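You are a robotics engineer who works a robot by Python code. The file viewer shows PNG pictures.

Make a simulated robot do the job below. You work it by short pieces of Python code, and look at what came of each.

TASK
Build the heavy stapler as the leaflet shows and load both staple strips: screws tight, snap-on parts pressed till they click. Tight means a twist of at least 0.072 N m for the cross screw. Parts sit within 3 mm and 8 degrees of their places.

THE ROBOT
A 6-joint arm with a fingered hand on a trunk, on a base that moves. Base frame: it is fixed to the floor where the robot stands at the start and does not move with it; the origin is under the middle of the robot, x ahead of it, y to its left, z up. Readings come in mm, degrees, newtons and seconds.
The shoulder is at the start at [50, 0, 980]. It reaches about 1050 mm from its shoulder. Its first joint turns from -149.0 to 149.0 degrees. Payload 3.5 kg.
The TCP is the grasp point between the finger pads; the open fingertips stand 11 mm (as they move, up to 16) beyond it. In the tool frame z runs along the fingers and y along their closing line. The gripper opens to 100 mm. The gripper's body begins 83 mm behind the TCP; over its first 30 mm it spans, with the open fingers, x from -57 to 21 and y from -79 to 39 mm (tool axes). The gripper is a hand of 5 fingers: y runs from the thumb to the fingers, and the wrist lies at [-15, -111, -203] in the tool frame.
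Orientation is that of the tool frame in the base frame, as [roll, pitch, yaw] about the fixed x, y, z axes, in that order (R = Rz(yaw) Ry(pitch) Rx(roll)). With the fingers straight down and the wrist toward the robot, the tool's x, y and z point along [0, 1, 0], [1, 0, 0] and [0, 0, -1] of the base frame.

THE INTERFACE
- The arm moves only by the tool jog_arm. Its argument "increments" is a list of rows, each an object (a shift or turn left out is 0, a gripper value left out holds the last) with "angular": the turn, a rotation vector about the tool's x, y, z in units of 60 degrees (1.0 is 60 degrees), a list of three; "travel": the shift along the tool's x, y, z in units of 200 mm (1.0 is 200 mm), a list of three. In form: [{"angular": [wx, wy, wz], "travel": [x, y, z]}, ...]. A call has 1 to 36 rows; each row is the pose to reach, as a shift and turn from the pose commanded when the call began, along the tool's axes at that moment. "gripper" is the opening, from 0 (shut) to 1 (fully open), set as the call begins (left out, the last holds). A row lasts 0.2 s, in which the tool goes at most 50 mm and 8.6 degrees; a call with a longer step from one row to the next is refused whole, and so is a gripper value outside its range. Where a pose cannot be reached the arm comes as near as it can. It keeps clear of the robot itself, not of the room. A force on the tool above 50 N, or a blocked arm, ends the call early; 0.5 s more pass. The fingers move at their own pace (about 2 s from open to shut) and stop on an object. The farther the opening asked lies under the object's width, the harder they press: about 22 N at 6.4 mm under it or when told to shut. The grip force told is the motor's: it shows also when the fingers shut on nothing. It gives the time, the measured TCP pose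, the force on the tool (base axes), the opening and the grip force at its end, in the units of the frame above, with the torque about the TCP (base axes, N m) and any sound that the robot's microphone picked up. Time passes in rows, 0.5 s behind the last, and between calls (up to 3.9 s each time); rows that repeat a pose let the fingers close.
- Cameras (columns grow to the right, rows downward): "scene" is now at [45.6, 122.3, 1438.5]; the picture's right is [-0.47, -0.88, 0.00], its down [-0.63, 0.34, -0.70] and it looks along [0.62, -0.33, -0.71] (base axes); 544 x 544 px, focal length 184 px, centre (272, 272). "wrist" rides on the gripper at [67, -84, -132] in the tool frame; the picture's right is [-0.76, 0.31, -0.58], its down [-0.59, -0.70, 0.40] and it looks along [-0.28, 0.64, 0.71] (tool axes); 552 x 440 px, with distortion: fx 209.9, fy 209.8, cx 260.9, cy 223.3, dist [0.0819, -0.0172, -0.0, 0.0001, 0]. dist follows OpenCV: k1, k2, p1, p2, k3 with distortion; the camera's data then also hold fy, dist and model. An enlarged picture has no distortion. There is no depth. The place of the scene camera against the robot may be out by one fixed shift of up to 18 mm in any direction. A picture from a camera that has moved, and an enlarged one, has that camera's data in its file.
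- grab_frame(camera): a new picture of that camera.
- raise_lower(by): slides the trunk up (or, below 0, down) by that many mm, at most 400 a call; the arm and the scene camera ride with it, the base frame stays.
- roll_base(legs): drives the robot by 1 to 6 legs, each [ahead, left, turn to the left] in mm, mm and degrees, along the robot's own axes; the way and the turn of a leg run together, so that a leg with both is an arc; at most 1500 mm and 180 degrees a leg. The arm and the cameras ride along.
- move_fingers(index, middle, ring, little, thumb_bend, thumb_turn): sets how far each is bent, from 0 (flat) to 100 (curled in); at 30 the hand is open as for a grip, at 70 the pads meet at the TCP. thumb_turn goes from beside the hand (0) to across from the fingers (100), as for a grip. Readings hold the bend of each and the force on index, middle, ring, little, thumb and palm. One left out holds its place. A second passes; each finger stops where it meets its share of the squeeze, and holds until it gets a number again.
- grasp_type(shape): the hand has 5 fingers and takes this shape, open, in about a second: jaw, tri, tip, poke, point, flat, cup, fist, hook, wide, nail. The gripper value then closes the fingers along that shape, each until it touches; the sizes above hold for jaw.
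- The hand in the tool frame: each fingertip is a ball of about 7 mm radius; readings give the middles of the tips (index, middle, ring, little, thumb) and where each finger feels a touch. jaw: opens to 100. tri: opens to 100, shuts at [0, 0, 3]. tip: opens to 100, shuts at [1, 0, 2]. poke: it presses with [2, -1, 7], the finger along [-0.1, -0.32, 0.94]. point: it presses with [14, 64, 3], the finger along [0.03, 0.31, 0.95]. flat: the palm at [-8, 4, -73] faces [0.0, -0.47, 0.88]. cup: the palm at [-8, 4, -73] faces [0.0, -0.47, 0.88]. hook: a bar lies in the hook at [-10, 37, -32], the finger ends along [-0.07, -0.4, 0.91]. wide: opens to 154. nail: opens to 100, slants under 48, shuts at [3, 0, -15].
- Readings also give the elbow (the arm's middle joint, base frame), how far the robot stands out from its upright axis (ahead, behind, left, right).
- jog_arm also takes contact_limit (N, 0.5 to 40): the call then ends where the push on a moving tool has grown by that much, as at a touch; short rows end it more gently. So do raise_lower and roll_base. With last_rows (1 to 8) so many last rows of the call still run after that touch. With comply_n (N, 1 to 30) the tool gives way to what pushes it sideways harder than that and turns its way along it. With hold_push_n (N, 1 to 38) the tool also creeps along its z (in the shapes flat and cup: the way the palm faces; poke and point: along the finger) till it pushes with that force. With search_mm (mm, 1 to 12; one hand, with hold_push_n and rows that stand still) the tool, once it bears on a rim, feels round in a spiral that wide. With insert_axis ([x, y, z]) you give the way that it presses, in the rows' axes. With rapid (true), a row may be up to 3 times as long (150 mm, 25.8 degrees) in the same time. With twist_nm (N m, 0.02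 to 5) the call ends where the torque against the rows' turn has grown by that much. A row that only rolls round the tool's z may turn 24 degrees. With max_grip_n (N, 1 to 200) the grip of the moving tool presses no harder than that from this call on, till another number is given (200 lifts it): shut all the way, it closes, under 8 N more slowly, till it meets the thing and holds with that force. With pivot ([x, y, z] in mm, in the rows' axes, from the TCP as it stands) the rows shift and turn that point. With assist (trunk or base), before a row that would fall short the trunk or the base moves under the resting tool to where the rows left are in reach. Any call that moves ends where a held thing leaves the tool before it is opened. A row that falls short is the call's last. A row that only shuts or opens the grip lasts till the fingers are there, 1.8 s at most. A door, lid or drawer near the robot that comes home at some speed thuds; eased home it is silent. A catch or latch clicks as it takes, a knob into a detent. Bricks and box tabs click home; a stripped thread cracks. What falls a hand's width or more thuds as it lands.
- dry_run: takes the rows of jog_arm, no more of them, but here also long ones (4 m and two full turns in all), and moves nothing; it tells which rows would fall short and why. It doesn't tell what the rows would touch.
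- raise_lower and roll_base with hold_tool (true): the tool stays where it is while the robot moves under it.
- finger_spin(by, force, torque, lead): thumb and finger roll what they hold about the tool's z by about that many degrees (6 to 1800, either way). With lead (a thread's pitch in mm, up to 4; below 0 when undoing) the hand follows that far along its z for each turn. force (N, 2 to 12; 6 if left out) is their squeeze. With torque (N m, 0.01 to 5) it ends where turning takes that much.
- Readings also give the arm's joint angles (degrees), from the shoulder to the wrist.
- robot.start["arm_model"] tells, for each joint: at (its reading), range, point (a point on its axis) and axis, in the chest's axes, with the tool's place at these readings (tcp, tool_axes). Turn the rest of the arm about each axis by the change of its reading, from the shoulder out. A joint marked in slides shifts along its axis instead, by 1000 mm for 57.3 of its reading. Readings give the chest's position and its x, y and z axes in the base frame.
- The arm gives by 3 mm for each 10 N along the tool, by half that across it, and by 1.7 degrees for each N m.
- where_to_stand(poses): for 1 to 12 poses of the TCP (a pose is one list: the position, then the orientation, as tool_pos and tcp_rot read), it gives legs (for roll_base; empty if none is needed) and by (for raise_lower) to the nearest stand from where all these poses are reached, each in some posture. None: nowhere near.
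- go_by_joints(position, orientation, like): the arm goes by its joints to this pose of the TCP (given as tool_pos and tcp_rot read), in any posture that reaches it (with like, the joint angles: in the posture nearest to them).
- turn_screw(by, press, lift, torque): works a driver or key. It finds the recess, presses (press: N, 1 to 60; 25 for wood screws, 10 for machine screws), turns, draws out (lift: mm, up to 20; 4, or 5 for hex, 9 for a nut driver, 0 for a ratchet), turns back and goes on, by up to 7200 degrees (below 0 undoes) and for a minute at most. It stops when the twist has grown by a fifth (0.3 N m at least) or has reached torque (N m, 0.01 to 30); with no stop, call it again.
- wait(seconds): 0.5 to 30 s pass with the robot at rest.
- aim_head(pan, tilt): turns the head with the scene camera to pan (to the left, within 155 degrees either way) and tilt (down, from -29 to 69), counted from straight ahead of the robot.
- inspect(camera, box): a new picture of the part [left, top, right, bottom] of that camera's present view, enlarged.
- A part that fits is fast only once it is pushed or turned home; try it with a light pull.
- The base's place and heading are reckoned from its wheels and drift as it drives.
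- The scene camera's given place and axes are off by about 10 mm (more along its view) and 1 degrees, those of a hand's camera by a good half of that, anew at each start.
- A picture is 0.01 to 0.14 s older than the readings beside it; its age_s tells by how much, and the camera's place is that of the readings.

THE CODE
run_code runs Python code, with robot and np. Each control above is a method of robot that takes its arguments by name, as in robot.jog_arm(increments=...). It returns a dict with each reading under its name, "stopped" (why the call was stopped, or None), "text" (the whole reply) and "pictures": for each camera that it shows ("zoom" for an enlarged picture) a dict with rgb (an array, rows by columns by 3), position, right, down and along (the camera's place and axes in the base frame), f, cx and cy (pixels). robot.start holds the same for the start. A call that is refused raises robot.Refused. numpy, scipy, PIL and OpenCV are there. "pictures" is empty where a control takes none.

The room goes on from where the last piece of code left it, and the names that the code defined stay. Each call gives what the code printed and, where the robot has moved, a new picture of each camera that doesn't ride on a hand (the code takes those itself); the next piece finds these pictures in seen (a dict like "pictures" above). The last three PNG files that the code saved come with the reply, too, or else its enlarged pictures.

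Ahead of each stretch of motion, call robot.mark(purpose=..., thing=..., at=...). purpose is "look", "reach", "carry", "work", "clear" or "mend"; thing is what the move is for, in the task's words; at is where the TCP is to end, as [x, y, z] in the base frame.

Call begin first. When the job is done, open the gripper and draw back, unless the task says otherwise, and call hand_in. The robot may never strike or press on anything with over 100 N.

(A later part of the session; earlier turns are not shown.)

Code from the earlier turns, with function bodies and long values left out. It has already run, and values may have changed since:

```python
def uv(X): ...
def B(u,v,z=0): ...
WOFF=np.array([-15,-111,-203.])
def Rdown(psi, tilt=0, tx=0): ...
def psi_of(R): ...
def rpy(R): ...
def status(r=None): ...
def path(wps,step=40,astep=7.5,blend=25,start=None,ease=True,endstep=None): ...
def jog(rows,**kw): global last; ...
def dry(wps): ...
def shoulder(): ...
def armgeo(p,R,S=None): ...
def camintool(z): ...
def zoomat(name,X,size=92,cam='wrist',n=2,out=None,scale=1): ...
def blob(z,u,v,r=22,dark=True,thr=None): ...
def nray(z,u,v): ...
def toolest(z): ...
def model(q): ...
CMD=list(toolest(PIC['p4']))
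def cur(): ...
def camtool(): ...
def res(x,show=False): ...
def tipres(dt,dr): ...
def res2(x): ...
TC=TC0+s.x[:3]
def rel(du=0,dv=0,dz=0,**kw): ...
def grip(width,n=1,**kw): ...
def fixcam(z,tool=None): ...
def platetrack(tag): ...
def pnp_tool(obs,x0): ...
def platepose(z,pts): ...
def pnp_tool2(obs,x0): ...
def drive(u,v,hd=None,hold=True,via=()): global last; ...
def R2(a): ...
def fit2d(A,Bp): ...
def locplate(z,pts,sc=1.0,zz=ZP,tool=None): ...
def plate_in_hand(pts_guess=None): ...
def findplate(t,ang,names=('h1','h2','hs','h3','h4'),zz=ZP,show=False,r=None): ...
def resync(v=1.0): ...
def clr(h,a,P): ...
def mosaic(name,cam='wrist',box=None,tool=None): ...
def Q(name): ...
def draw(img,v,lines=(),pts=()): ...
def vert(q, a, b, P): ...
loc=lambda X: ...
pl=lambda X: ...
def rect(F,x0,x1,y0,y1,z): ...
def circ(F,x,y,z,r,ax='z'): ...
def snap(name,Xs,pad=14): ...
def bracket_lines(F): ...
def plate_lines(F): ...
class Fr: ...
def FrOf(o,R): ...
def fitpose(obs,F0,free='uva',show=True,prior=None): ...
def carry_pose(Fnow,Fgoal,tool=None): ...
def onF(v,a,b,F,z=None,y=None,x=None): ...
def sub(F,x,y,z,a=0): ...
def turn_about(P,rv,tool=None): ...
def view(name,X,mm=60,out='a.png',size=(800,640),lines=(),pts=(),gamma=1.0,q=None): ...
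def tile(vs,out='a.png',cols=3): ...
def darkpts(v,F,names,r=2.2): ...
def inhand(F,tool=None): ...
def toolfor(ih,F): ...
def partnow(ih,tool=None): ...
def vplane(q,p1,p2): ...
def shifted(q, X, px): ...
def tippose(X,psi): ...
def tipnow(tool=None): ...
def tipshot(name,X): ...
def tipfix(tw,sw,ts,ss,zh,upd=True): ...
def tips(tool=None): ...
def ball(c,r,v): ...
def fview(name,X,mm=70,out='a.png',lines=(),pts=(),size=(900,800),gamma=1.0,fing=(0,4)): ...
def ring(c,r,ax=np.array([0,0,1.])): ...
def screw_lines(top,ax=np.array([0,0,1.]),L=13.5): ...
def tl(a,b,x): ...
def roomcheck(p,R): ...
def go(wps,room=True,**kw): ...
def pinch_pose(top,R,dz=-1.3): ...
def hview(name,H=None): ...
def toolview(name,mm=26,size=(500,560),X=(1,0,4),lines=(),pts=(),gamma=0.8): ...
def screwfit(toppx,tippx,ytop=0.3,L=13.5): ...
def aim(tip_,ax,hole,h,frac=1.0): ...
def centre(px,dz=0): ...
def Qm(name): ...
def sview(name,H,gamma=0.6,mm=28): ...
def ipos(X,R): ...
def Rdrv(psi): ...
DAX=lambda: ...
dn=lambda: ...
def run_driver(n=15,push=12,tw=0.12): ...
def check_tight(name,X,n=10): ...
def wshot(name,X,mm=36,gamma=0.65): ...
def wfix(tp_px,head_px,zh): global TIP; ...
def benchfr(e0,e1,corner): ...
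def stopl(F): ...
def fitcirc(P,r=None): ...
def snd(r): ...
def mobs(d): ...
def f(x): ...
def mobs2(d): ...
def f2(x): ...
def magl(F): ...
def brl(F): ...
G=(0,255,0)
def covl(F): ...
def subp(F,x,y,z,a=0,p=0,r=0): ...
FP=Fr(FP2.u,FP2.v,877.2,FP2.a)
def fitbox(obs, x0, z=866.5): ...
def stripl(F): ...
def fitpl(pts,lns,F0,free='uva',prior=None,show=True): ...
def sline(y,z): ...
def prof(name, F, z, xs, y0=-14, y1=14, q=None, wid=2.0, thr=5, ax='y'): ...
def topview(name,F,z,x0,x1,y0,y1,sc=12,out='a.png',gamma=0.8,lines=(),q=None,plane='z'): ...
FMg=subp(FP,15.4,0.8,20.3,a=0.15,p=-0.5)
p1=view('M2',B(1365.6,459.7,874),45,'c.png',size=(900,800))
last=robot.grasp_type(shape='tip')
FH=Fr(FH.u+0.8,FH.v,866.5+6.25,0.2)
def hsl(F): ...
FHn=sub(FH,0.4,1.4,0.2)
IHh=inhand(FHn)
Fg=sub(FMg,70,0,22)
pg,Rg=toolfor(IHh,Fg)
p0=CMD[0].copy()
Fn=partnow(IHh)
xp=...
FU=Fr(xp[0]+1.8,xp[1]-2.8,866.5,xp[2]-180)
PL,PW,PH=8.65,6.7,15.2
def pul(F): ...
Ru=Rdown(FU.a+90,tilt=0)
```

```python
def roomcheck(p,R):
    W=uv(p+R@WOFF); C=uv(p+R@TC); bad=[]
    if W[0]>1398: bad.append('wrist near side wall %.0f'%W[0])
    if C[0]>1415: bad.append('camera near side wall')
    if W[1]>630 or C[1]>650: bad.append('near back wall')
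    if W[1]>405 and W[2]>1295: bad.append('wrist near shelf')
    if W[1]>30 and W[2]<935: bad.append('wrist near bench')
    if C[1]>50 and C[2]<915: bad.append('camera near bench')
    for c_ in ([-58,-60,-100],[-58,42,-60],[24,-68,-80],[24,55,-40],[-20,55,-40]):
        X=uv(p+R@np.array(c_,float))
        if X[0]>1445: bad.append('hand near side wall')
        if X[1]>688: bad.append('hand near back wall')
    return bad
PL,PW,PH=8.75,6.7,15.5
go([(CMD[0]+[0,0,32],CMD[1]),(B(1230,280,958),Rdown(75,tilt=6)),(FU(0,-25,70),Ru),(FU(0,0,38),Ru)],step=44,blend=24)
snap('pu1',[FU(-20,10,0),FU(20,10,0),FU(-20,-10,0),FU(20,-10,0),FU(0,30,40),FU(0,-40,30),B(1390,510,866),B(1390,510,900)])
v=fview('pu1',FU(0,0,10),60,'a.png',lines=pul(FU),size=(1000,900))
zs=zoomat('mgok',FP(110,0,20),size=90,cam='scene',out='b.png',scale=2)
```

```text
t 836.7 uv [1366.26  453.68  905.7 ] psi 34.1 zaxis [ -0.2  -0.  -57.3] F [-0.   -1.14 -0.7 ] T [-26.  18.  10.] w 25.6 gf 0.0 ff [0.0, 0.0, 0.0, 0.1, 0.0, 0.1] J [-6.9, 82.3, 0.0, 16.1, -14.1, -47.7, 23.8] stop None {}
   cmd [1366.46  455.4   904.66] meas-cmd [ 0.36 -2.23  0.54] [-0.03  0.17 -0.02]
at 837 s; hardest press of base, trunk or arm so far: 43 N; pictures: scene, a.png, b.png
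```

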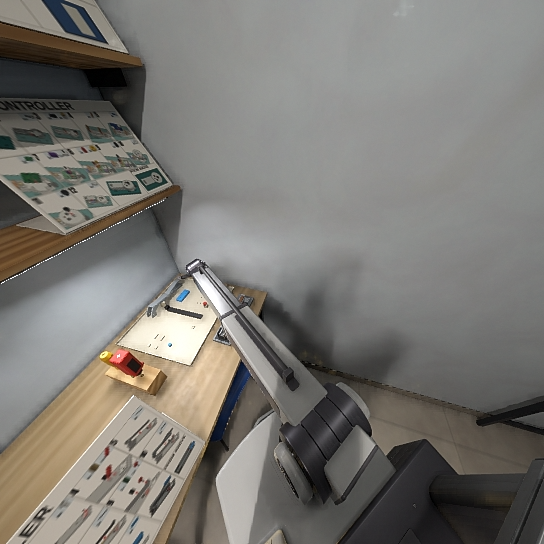

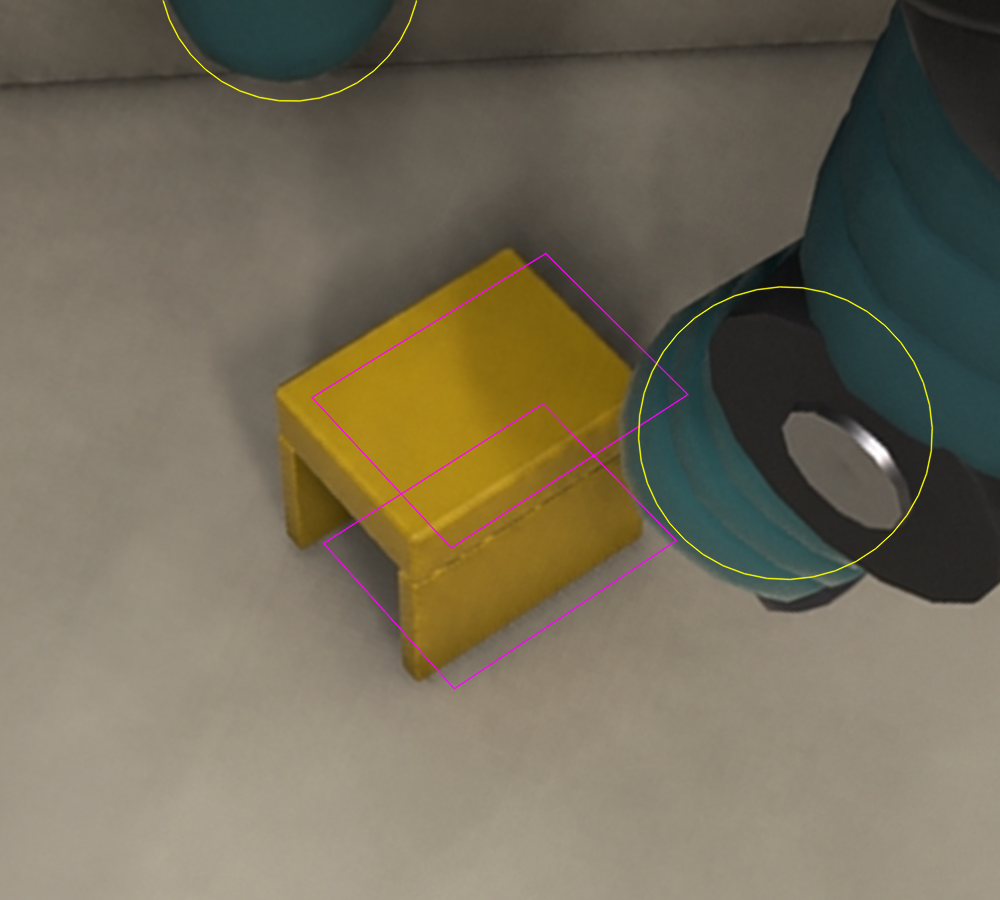

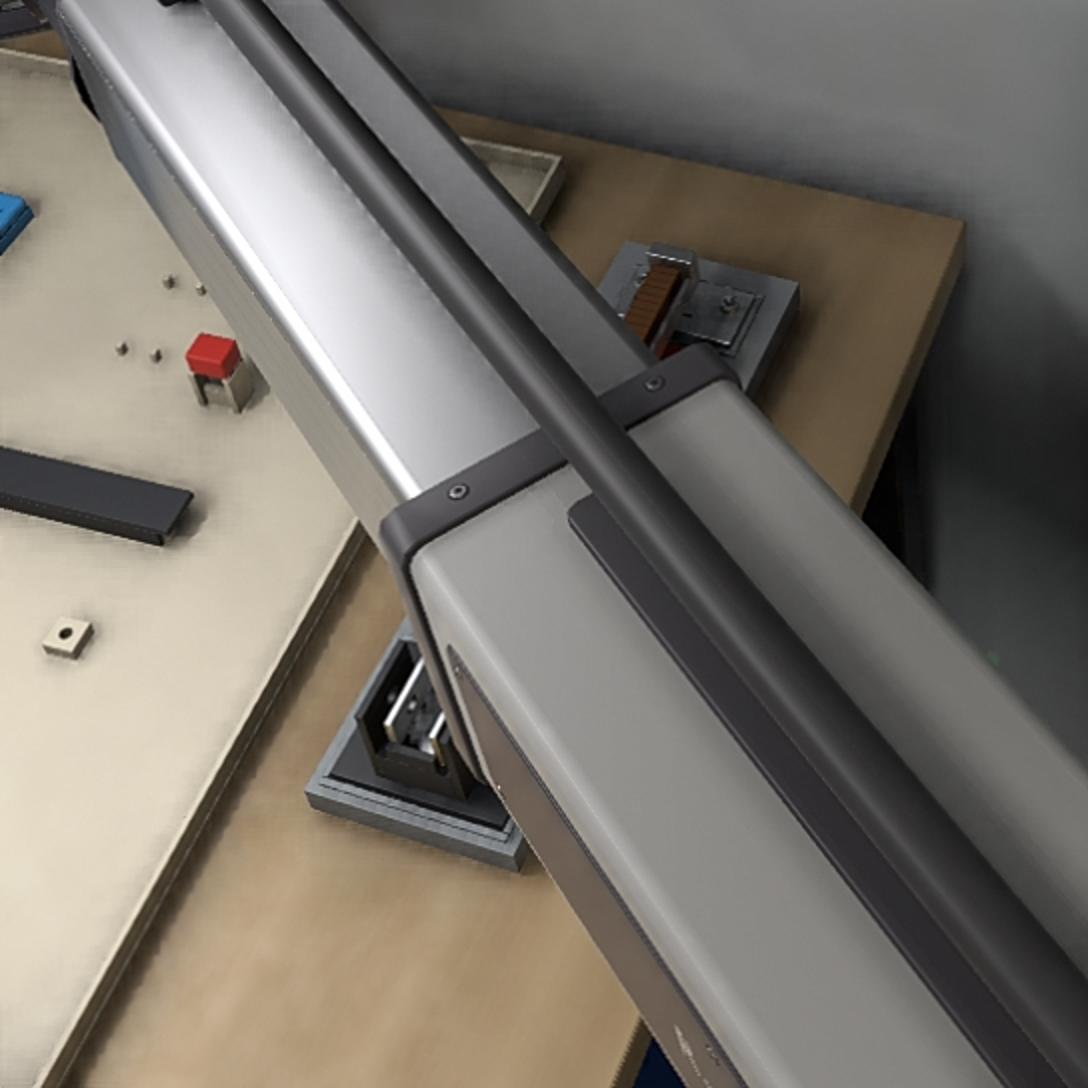

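```python
FU=fitpl([(v,(-PL,PW,PH),(275,391)),(v,(PL,PW,PH),(510,246)),(v,(-PL,-PW,PH),(415,541)),(v,(-PL,-PW,0),(418,683)),(v,(-PL,PW,0),(286,536)),(v,(PL,-PW,0),(642,535))],[],FU,'uvaz',prior={'z':0.6})
Ru=Rdown(FU.a+90,tilt=0); ps=FU(0,0,11.0)-Ru@np.array([0.3,-0.3,3.0])
go([(ps+[0,0,10],Ru),(ps,Ru)],step=9,blend=3,contact_limit=3); print(last['fingertips'],last.get('touch'))
snap('pu2',[FU(-20,10,0),FU(20,10,0),FU(-20,-10,0),FU(20,-10,0),FU(0,30,20),FU(0,-40,10)])
v=fview('pu2',FU(0,0,8),60,'b.png',lines=pul(FU),size=(1000,900))
if not last['stopped']:
    grip(0,4,max_grip_n=8); status(); print(last['fingertips'],last.get('touch'))
    snap('pu3',[FU(-20,10,0),FU(20,10,0),FU(-20,-10,0),FU(20,-10,0),FU(0,30,20),FU(0,-40,10)])
    v=fview('pu3',FU(0,0,8),50,'a.png',lines=pul(FU),size=(1000,900))
```

```text
Fr(1366.80,458.21,866.77,-55.97,p=0.00,r=0.00) res [0.02 0.05 0.12 0.05 0.18 0.06] []
t 838.2 uv [1367.26  458.25  879.8 ] psi 34.1 zaxis [ -0.2  -0.1 -57.3] F [-0.67  0.37 -0.1 ] T [-12.  16.  20.] w 25.6 gf 0.0 ff [0.1, 0.0, 0.0, 0.0, 0.0, 0.0] J [-7.0, 80.5, 0.0, 16.5, -14.7, -46.0, 24.6] stop None {}
   cmd [1367.09  458.05  880.66] meas-cmd [-0.52 -0.34 -0.46] [-0.12  0.16 -0.02]
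[[-0.1, 20.6, 4.1], [-9.8, -11.6, -32.9], [-23.8, -15.6, -40.6], [-32.9, -16.7, -48.9], [-0.2, -22.1, 2.3]] None
t 840.7 uv [1367.18  458.19  880.1 ] psi 34.1 zaxis [ -0.2  -0.1 -57.3] F [-0.22 -0.04  0.9 ] T [  4.  28. -10.] w 9.6 gf 7.8 ff [7.3, 0.0, 0.1, 0.0, 7.3, 0.1] J [-7.0, 80.5, 0.0, 16.5, -14.7, -46.0, 24.6] stop None {}
[[1.3, 14.3, 2.8], [-7.7, -16.0, -44.7], [-23.3, -18.5, -53.1], [-32.5, -16.7, -61.5], [0.8, -9.8, 2.7]] [[0.6, 9.9, 3.2], None, None, None, [-0.4, -3.7, 2.5]]
at 841 s; hardest press of base, trunk or arm so far: 43 N; pictures: scene, b.png, a.png
```

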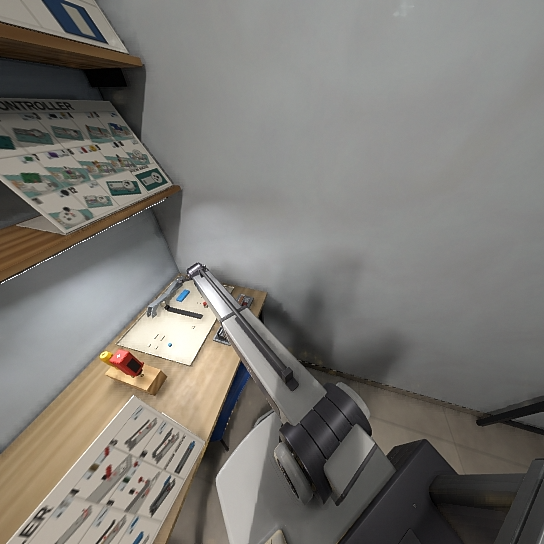

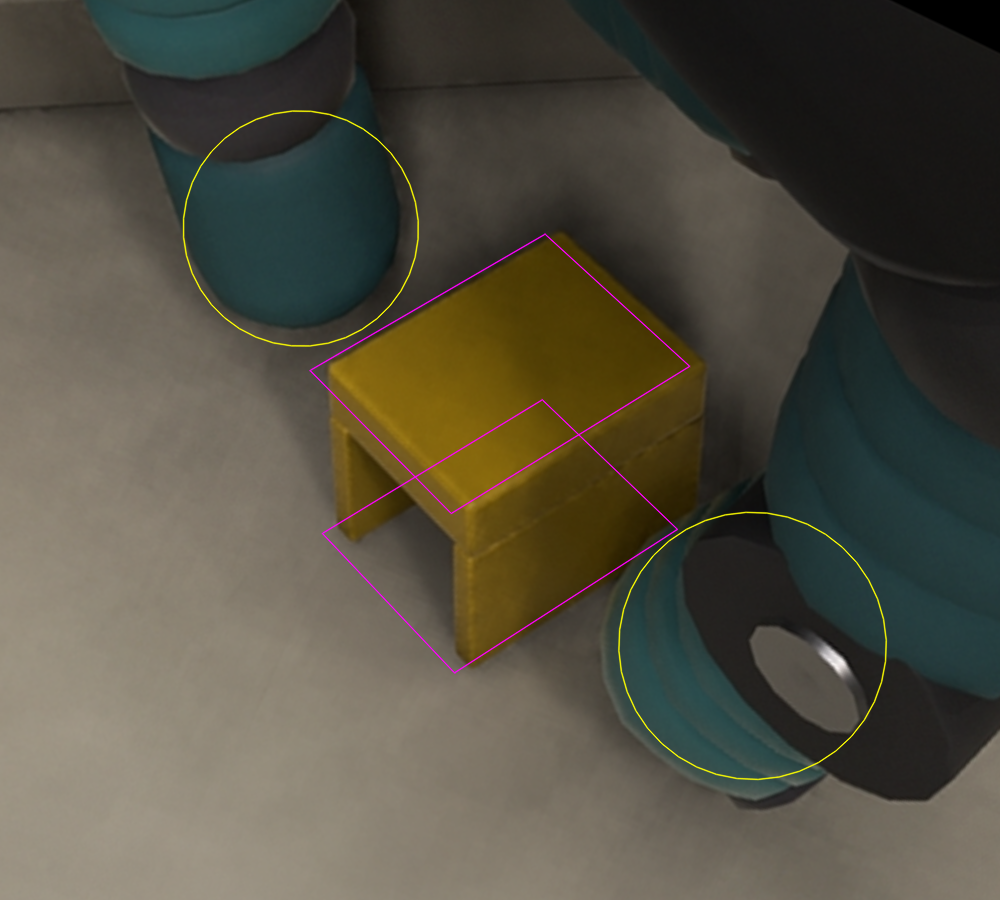

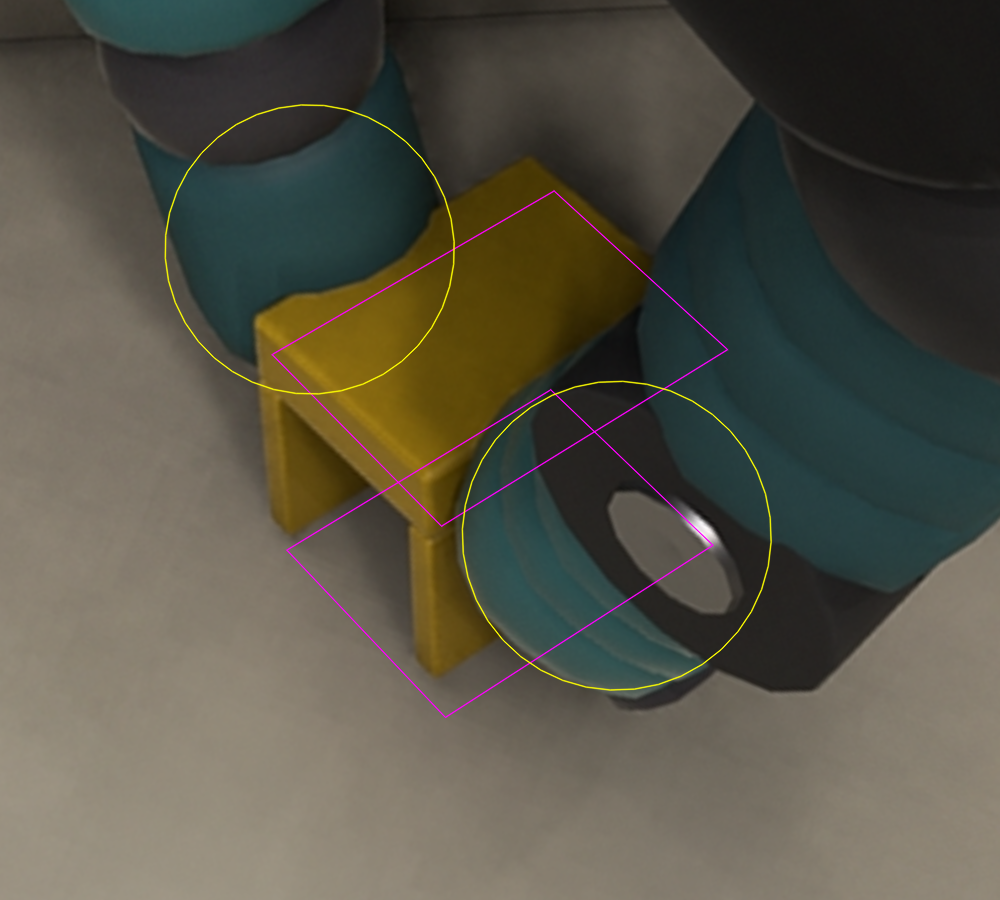

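```python
FU2=fitpl([(v,(-PL,PW,PH),(253,320)),(v,(PL,PW,PH),(531,154)),(v,(-PL,-PW,PH),(428,477)),(v,(-PL,-PW,0),(438,679)),(v,(-PL,PW,0),(271,518))],[],FU,'uvazpr',prior={'z':0.4,'p':1,'r':1.5})
IHu=inhand(FU2); print(IHu[0].round(2))
Fg=sub(FMg,108.3,0,19.5); pg,Rg=toolfor(IHu,Fg); print(uv(pg),psi_of(Rg),armgeo(pg,Rg))
robot.mark(purpose='carry',thing='yellow pusher',at=[float(x) for x in pg-[0,0,13]])
p0=CMD[0].copy()
go([(p0+B(0,0,25),CMD[1]),(p0+B(-30,-40,70),Rdown(40)),(pg+B(20,35,30),Rg),(pg,Rg)],step=42,blend=20)
Fn=partnow(IHu); snap('pu4',[FMg(30,0,20),FMg(170,0,25),FMg(108,40,50),FMg(108,-40,20),FP(200,-45,0),FP(60,-45,0)])
v=fview('pu4',FMg(104,0,18),60,'a.png',lines=pul(Fn),size=(1200,1000),fing=(),gamma=0.8)
print('wall plane'); prof('pu4',FMg,9.5,[60,80],-16,14); print(FMg.inv(Fn(0,0,0))); prof('pu4',FP,0,[90,120,160],-48,-38); prof('pu4',FP,0,[80,90],38,48,thr=3)
```

```text
Fr(1369.18,458.85,866.87,-54.36,p=0.33,r=-1.15) res [0.12 0.1  0.13 0.15 0.12] []
[-0.5   2.19 13.79]
[1197.48  187.53  931.68] 85.7207901997325 {'W': array([1201.03,   71.98, 1132.65]), 'L': 486, 'elev': -9, 'bend': 58}
t 843.5 uv [1195.9   188.06  931.5 ] psi 85.7 zaxis [  1.    1.  -57.3] F [ 0.64 -0.01 -1.1 ] T [ -3.  36. -10.] w 9.6 gf 7.6 ff [7.0, 0.0, 0.0, 0.0, 7.0, 0.0] J [8.4, 80.8, 0.0, 0.3, 33.0, -57.9, -61.9] stop None {}
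   cmd [1197.12  187.55  931.65] meas-cmd [-1.28  0.09 -0.1 ] [-0.06 -0.1  -0.02]
wall plane
x 60 -15.85(-12) -14.85(-4) -14.60(+6) -10.80(+44) -8.75(-47) -8.45(+27) -7.45(-5) -0.45(-14) 7.25(+37) 9.30(-46)
x 80 -15.80(-13) -14.80(-4) -14.55(+5) -10.75(+40) -8.70(-43) -8.40(+25) -7.65(-8) -7.05(-4) -6.30(-4) -5.05(+5) -4.45(-3) -0.45(-5) 0.00(-3) 7.25(+47) 9.35(-46)
[107.94   0.    19.48]
x 90 -46.60(+2) -43.25(+21)
x 120 -43.25(+18)
x 160 -43.25(+13)
x 80 43.35(-5)
x 90 43.35(-5)
at 843 s; hardest press of base, trunk or arm so far: 43 N; pictures: scene, a.png
```

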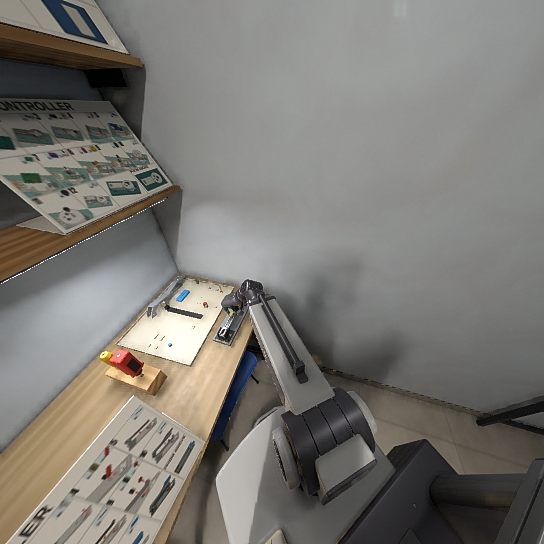

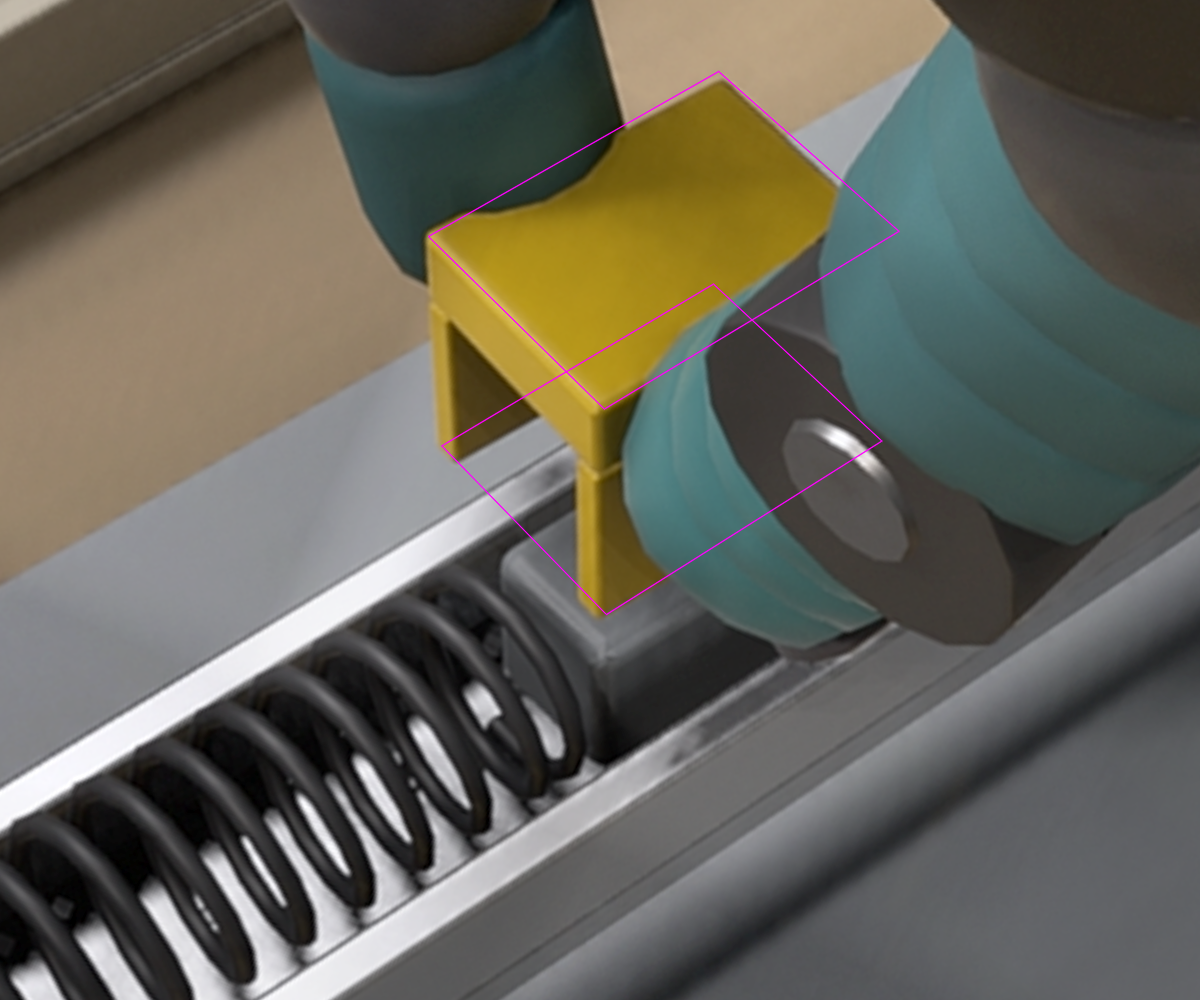

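```python
FU2=fitpl([(v,(-PL,PW,PH),(425,233)),(v,(PL,PW,PH),(722,77)),(v,(-PL,-PW,PH),(598,410)),(v,(-PL,-PW,0),(602,619)),(v,(-PL,PW,0),(439,449))],[],Fn,'uvazpr',prior={'z':0.4,'p':1,'r':1.5})
print([FMg.inv(FU2(x,y,0)).round(2) for x in (-PL,PL) for y in (-PW,PW)])
print('rail',onF(v,604,659,FMg,z=12.4),onF(v,500,558,FMg,z=12.4),'spring end',onF(v,583,745,FMg,z=8.65),onF(v,540,620,FMg,z=14.5))
topview('pu4',FMg,12.4,80,125,-16,16,sc=24);
```

```text
Fr(1197.63,189.65,918.03,-3.81,p=-0.11,r=-0.57) res [0.15 0.04 0.03 0.09 0.06] []
[array([98.71, -6.84, 19.72]), array([98.97,  6.56, 19.59]), array([116.21,  -7.19,  19.6 ]), array([116.47,   6.21,  19.47])]
rail [100.59  -4.64  12.4 ] [100.34   3.71  12.4 ] spring end [98.11 -6.05  8.65] [98.63 -1.97 14.5 ]
at 843 s; hardest press of base, trunk or arm so far: 43 N; pictures: a.png
```

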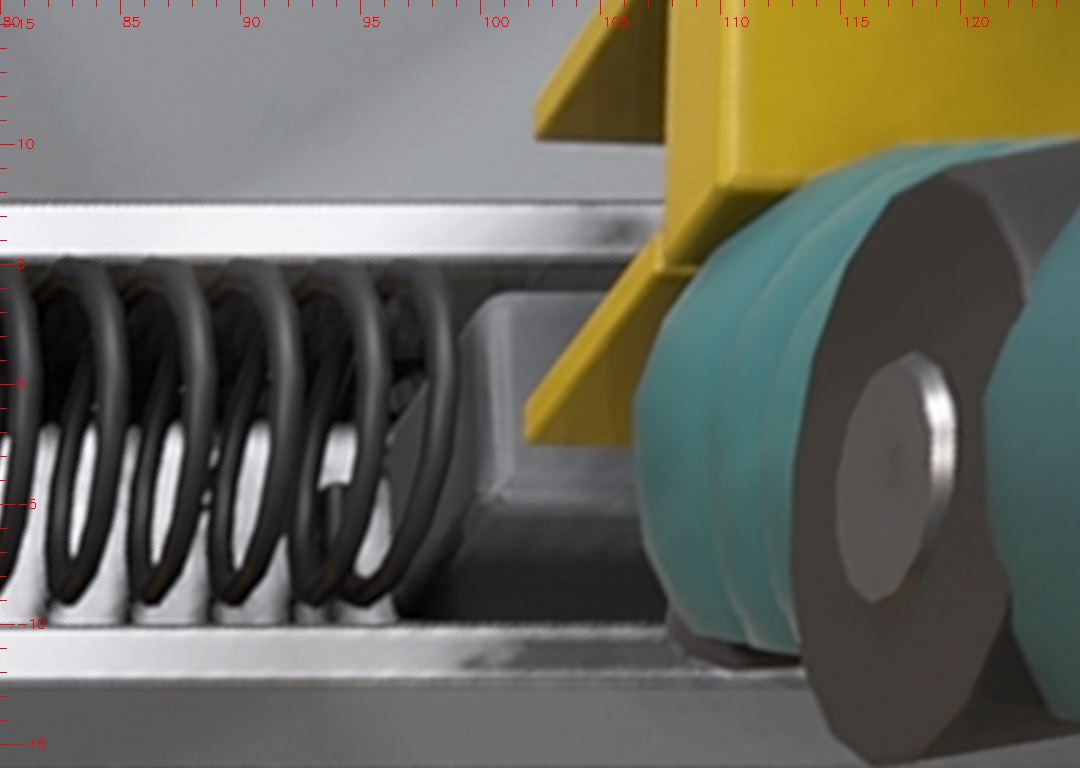

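```python
IHu=inhand(FU2)
g1=carry_pose(FU2,sub(FMg,108.2,-0.7,16.0,0))
go([g1],step=3,upd=False)
Fn=partnow(IHu); snap('pu5',[FMg(30,0,20),FMg(170,0,25),FMg(108,40,50),FMg(108,-40,20),FP(200,-45,0),FP(60,-45,0)])
v=fview('pu5',FMg(104,0,16),50,'a.png',lines=pul(Fn),size=(1100,900),fing=(),gamma=0.8)
print('wall plane'); prof('pu5',FMg,9.5,[60,80],-16,14); print(FMg.inv(Fn(0,0,0))); prof('pu5',FP,0,[90,120],-48,-38); prof('pu5',FP,0,[80,90],38,48,thr=3)
topview('pu5',FMg,12.4,80,125,-16,16,sc=24,out='b.png');
```

```text
t 844.3 uv [1197.04  186.92  927.5 ] psi 86.5 zaxis [  1.4   1.6 -57.3] F [-0.96  0.26  0.3 ] T [ 6. -8. 20.] w 9.6 gf 7.9 ff [7.0, 0.0, 0.1, 0.0, 7.1, 0.1] J [8.7, 80.1, 0.0, 0.3, 34.1, -57.4, -63.8] stop None {}
   cmd [1197.68  187.    928.03] meas-cmd [-0.86  0.09 -0.59] [ 0.04 -0.04 -0.4 ]
wall plane
x 60 -15.20(-3) -14.95(+6) -10.90(+44) -8.80(-46) -8.55(+25) -7.70(-6) -0.75(-13) 0.45(+3) 7.30(+30) 9.30(-44) 9.65(+8)
x 80 -15.05(-4) -14.75(+5) -10.75(+40) -8.65(-42) -8.40(+25) -7.70(-9) -7.25(-4) -6.25(-5) -5.10(+4) -4.55(-3) -4.20(-3) -0.50(-6) 7.30(+45) 9.40(-44)
[108.2  -0.7  16. ]
x 90 -47.05(+3) -43.40(+22)
x 120 -46.90(+3) -43.20(+18)
x 80 43.35(-5)
x 90 43.40(-5)
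at 844 s; hardest press of base, trunk or arm so far: 43 N; pictures: scene, a.png, b.png
```

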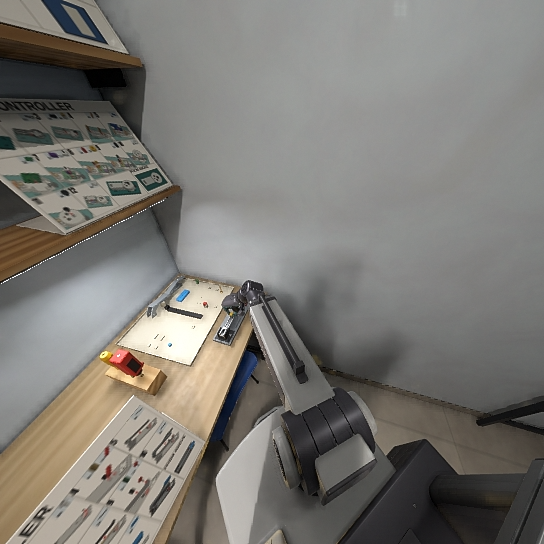

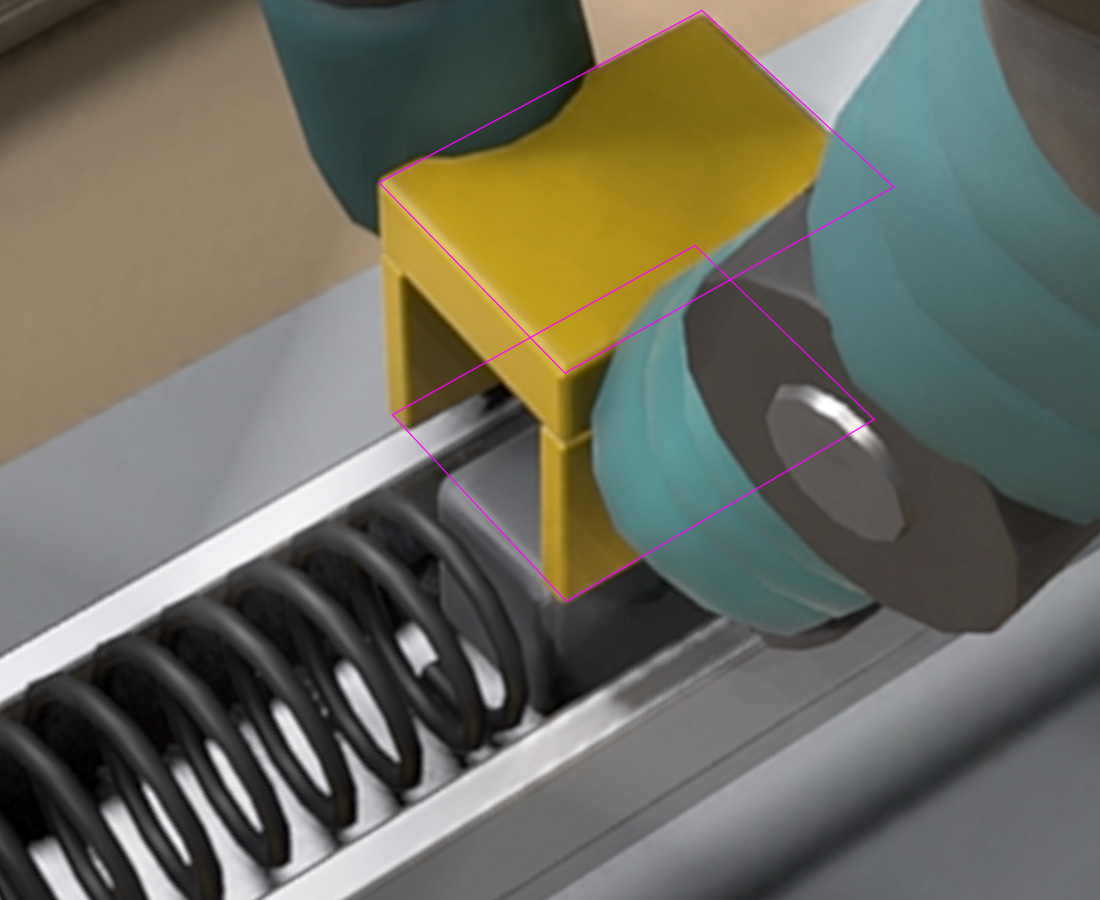

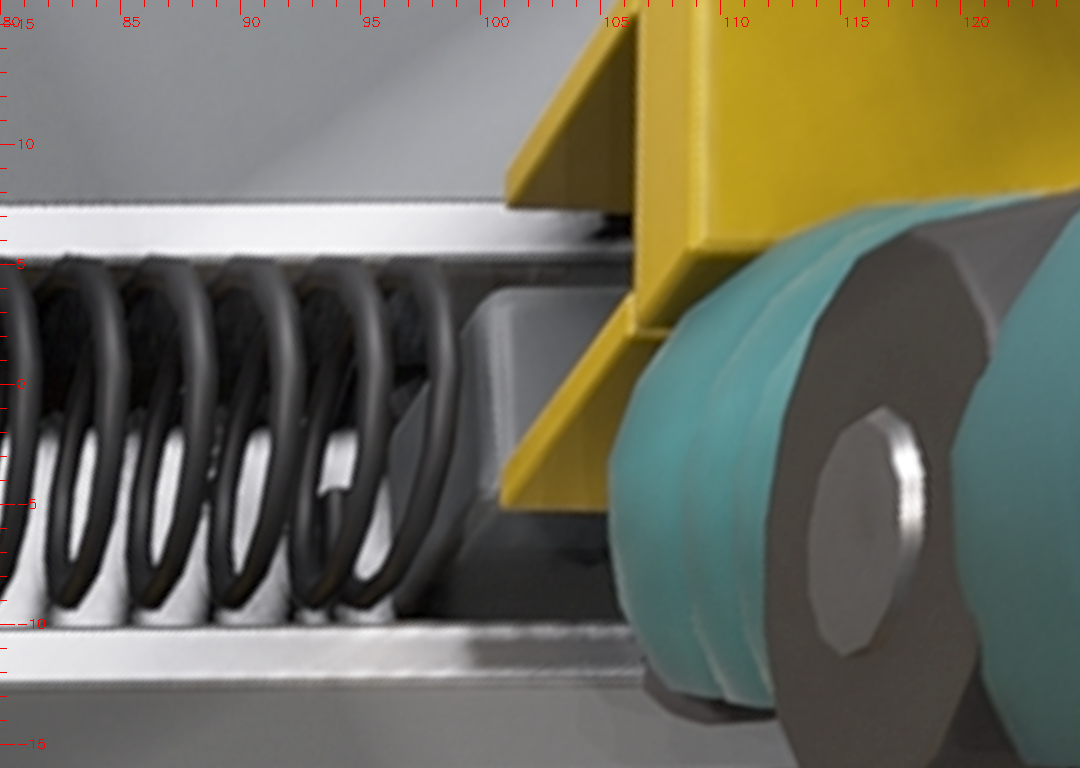

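```python
go([(CMD[0]+FMg.R@[0.1,-0.1,-10.3],CMD[1])],step=2.2,contact_limit=2.8,upd=False); print(last['fingertips'],last.get('touch'))
Fn=partnow(IHu); snap('pu6',[FMg(30,0,20),FMg(170,0,25),FMg(108,40,50),FMg(108,-40,20),FP(200,-45,0),FP(60,-45,0)])
v=fview('pu6',FMg(104,0,12),60,'b.png',lines=pul(Fn),size=(1100,900),fing=(),gamma=0.8); print(FMg.inv(Fn(0,0,0)))
```

```text
t 845.7 uv [1196.88  189.08  925.5 ] psi 86.6 zaxis [  1.5   1.7 -57.3] F [-0.33 -0.39  1.  ] T [ 0.  0. 20.] w 9.6 gf 8.1 ff [7.4, 0.0, 0.0, 0.0, 7.5, 0.0] J [8.6, 79.9, 0.0, 0.3, 34.2, -57.2, -64.2] stop stopped in row 4: the force on the tool changed by as much as was asked; the commanded pose now lies on the row's line, as far along as the tool got {}
   cmd [1197.32  188.11  925.62] meas-cmd [0. 0. 0.] [0. 0. 0.]
[[1.3, 14.3, 2.8], [-7.5, -15.8, -49.1], [-23.2, -18.7, -55.1], [-31.8, -17.3, -62.9], [1.2, -9.3, 2.7]] [[1.0, 9.9, 3.0], None, None, None, [1.0, -3.5, 2.9]]
[107.8    0.42  13.6 ]
at 846 s; hardest press of base, trunk or arm so far: 43 N; pictures: scene, b.png
```

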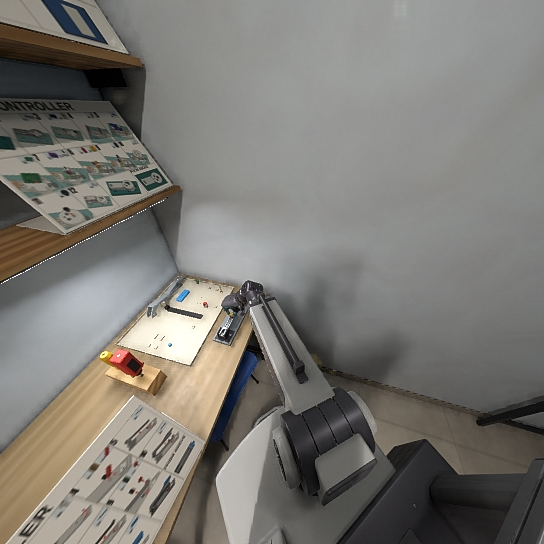

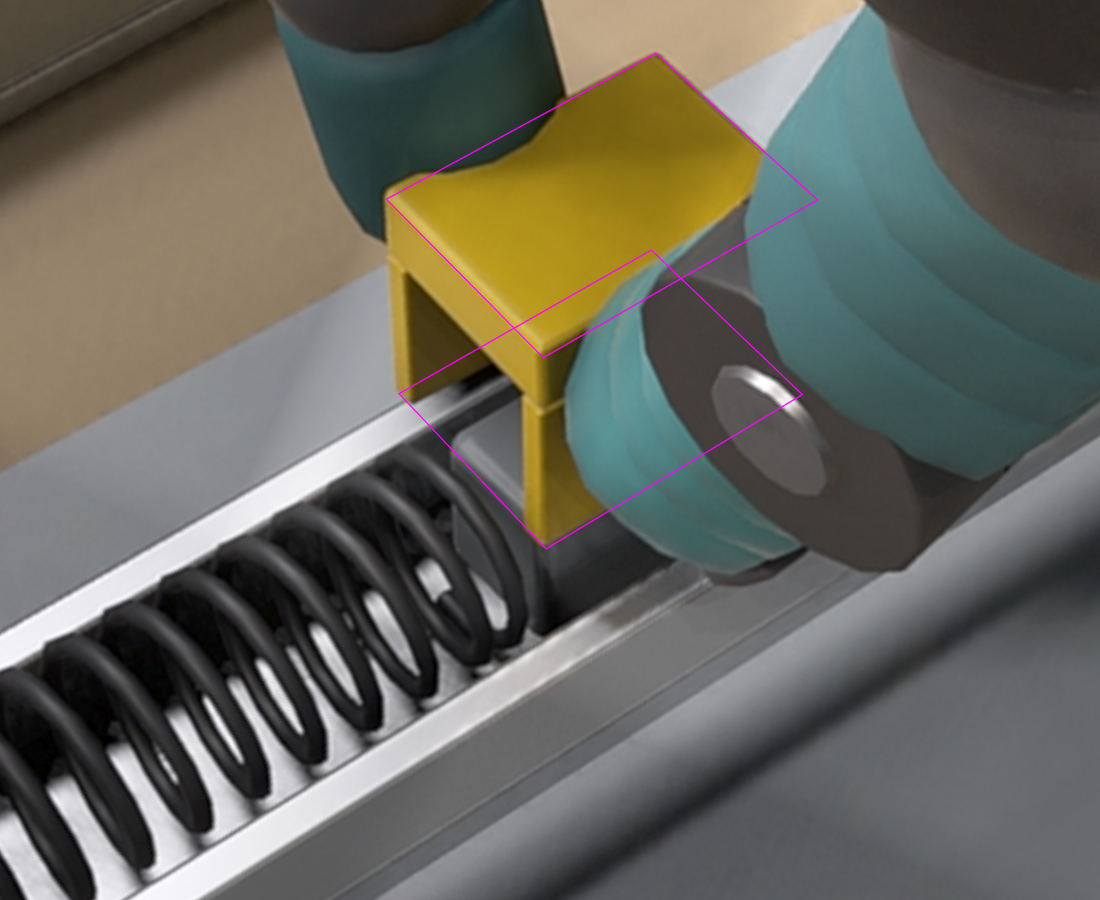

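```python
prof('pu6',FMg,9.5,[60,80],-16,14); prof('pu6',FP,0,[90,120],-48,-38); prof('pu6',FP,0,[80,90],38,48,thr=3)
topview('pu6',FMg,12.4,80,125,-16,16,sc=24,out='a.png');
print(onF(v,451,441,FMg,z=12.4))
zs=zoomat('pus',FMg(110,0,15),size=90,cam='scene',n=4)
view('pus',FMg(110,0,15),70,'b.png',size=(900,900));
```

```text
x 60 -14.95(+10) -14.70(-8) -10.80(+44) -8.75(-49) -8.45(+26) -7.60(-7) -1.85(+3) -0.65(-13) 7.35(+29) 9.35(-45)
x 80 -14.90(+7) -14.65(-4) -10.80(+40) -8.70(-43) -7.80(-7) -7.30(-3) -6.45(-2) -5.35(+4) -4.90(-3) -4.55(-3) -1.25(-4) -0.80(-5) 7.20(+44) 9.30(-44)
x 90 -46.95(+4) -43.25(+20)
x 120 -46.95(+3) -43.30(+17)
x 80 43.40(-5)
x 90 43.40(-5)
[99.9   3.53 12.4 ]
at 846 s; hardest press of base, trunk or arm so far: 43 N; pictures: a.png, b.png
```

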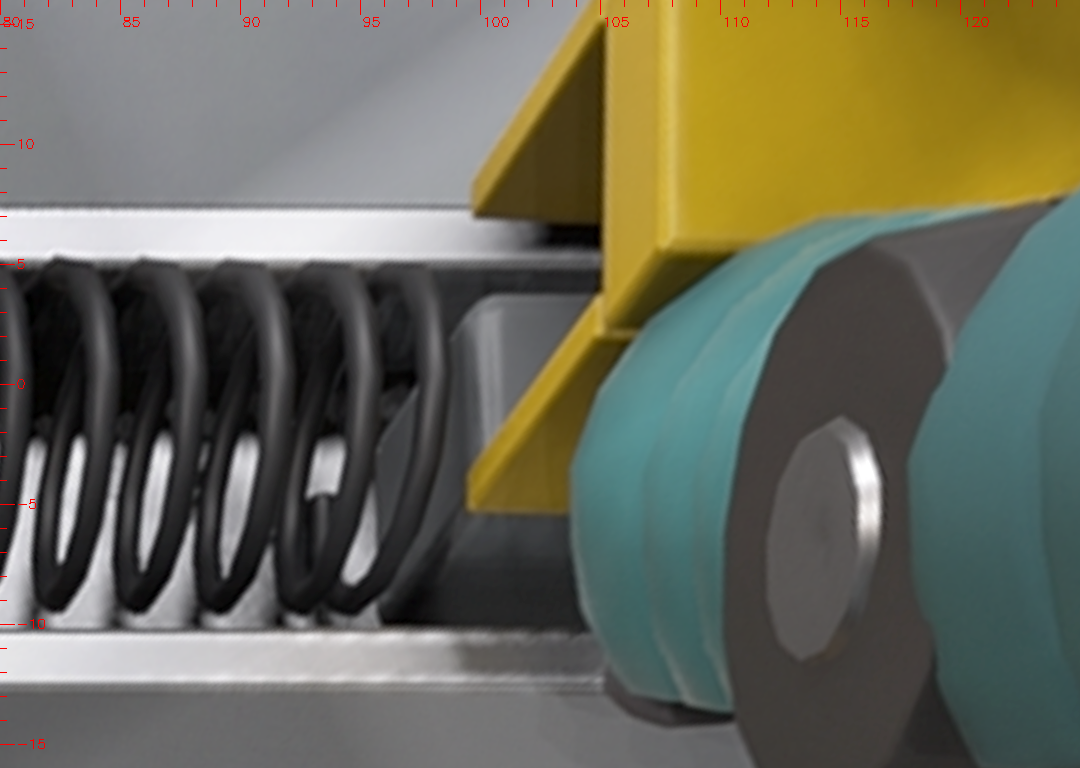

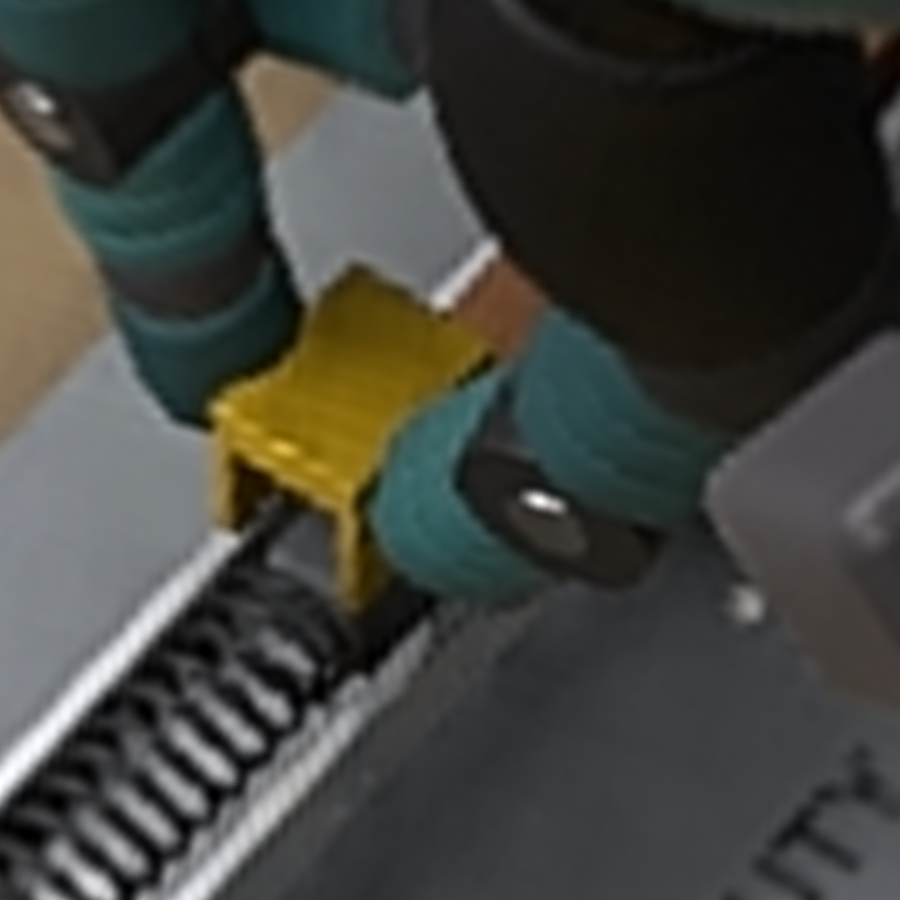

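```python
go([(CMD[0]+FMg.R@[0.1,-1.3,0],CMD[1])],step=2,upd=False,quiet=True)
Fn=partnow(IHu); snap('pu7',[FMg(30,0,20),FMg(170,0,25),FMg(108,40,50),FMg(108,-40,20),FP(200,-45,0),FP(60,-45,0)])
prof('pu7',FMg,9.5,[80],-16,14); prof('pu7',FP,0,[90],-48,-38); prof('pu7',FP,0,[90],38,48,thr=3); print(FMg.inv(Fn(0,0,0)))
topview('pu7',FMg,12.4,80,125,-16,16,sc=24,out='a.png'); status()
```

```text
x 80 -15.30(-5) -15.00(+4) -10.95(+40) -8.85(-43) -8.55(+13) -7.95(-7) -7.55(-4) -6.70(-4) -5.45(+3) -4.35(+3) -3.70(+3) -2.30(-3) -1.55(-4) -0.70(-6) 7.05(+46) 9.15(-45)
x 90 -47.10(+4) -43.35(+20)
x 90 43.25(-5)
[107.9   -0.88  13.6 ]
t 846.4 uv [1197.43  187.23  925.8 ] psi 86.6 zaxis [  1.5   1.7 -57.3] F [ 0.28 -0.04 -0.1 ] T [16. 12. 10.] w 9.6 gf 8.0 ff [7.5, 0.0, 0.0, 0.0, 7.2, 0.1] J [8.8, 79.9, 0.0, 0.3, 34.3, -57.3, -64.4] stop None {}
at 846 s; hardest press of base, trunk or arm so far: 43 N; pictures: scene, a.png
```

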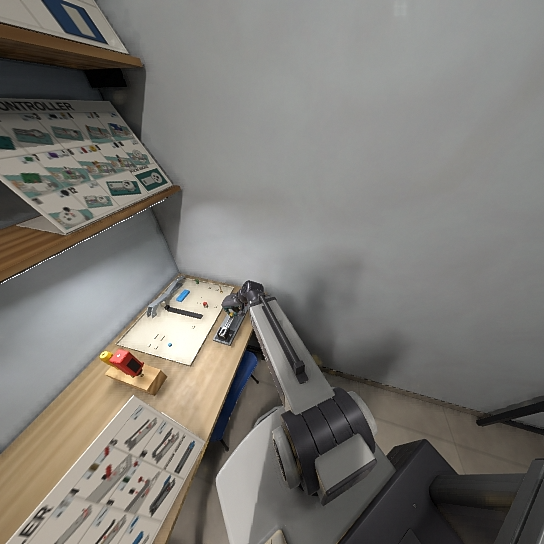

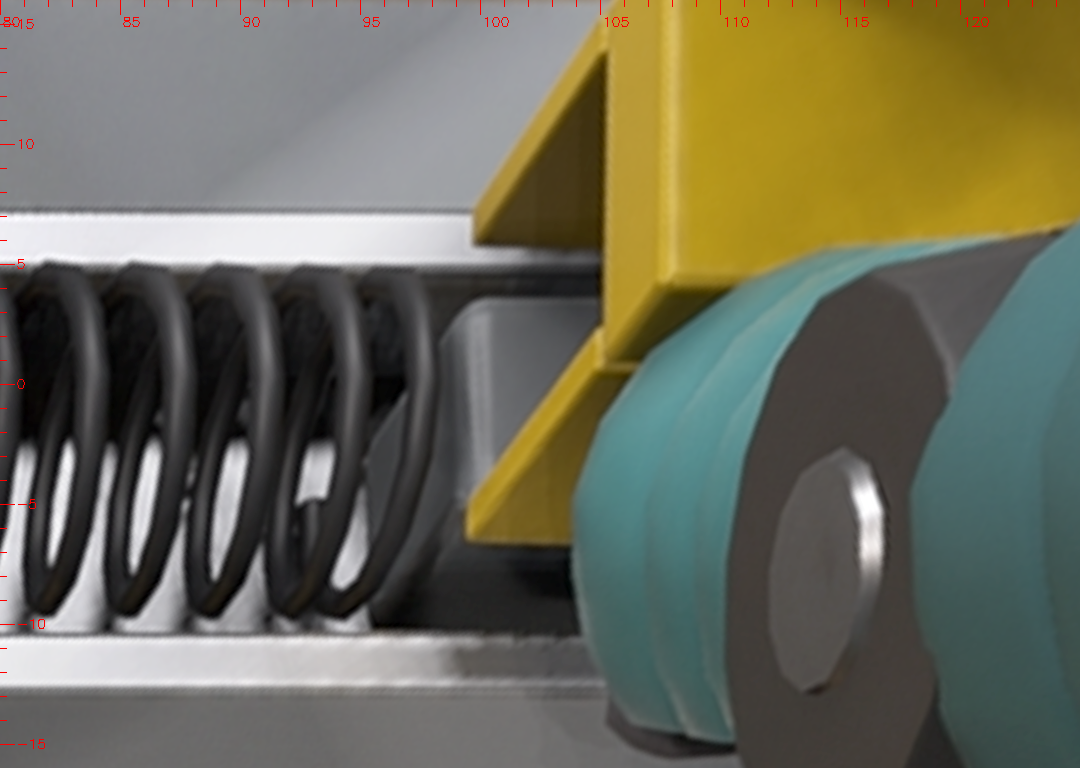

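```python
go([(CMD[0]+FMg.R@[-0.4,-0.4,-8.0],CMD[1])],step=2.0,contact_limit=3.0,upd=False); print(last['fingertips'],last.get('touch'))
Fn=partnow(IHu); snap('pu8',[FMg(30,0,20),FMg(170,0,25),FMg(108,40,50),FMg(108,-40,20),FP(200,-45,0),FP(60,-45,0)])
v=fview('pu8',FMg(104,0,12),60,'b.png',lines=pul(Fn),size=(1100,900),fing=(),gamma=0.8); print(FMg.inv(Fn(0,0,0)))
if FMg.inv(Fn(0,0,0))[2]<8:
    robot.mark(purpose='clear',thing='yellow pusher',at=[float(x) for x in CMD[0]+[0,0,30]])
    grip(30,2,max_grip_n=200); status()
    snap('pu9',[FMg(0,0,20),FMg(200,0,25),FMg(108,40,50),FMg(108,-40,20),FP(200,-45,0),FP(20,-45,0)])
    v=fview('pu9',FMg(100,0,12),90,'a.png',lines=pul(sub(FMg,107.3,-0.9,2.4)),size=(1100,900),fing=(),gamma=0.8)
```

```text
t 847.4 uv [1197.39  187.45  925.3 ] psi 86.6 zaxis [  1.5   1.7 -57.3] F [-0.51  0.49  1.5 ] T [-9. 44. 20.] w 9.7 gf 8.5 ff [7.6, 0.1, 0.0, 0.0, 7.6, 0.1] J [8.8, 79.9, 0.0, 0.3, 34.3, -57.3, -64.4] stop stopped in row 3: the force on the tool changed by as much as was asked; the commanded pose now lies on the row's line, as far along as the tool got {}
   cmd [1197.63  186.99  925.28] meas-cmd [0. 0. 0.] [0. 0. 0.]
[[1.3, 14.3, 2.8], [-7.5, -15.8, -49.1], [-23.2, -18.7, -55.1], [-31.8, -17.3, -62.9], [1.2, -9.3, 2.7]] [[0.5, 10.2, 2.6], None, None, None, [1.1, -4.4, 3.1]]
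[108.17  -0.68  13.25]
at 847 s; hardest press of base, trunk or arm so far: 43 N; pictures: scene, b.png
```

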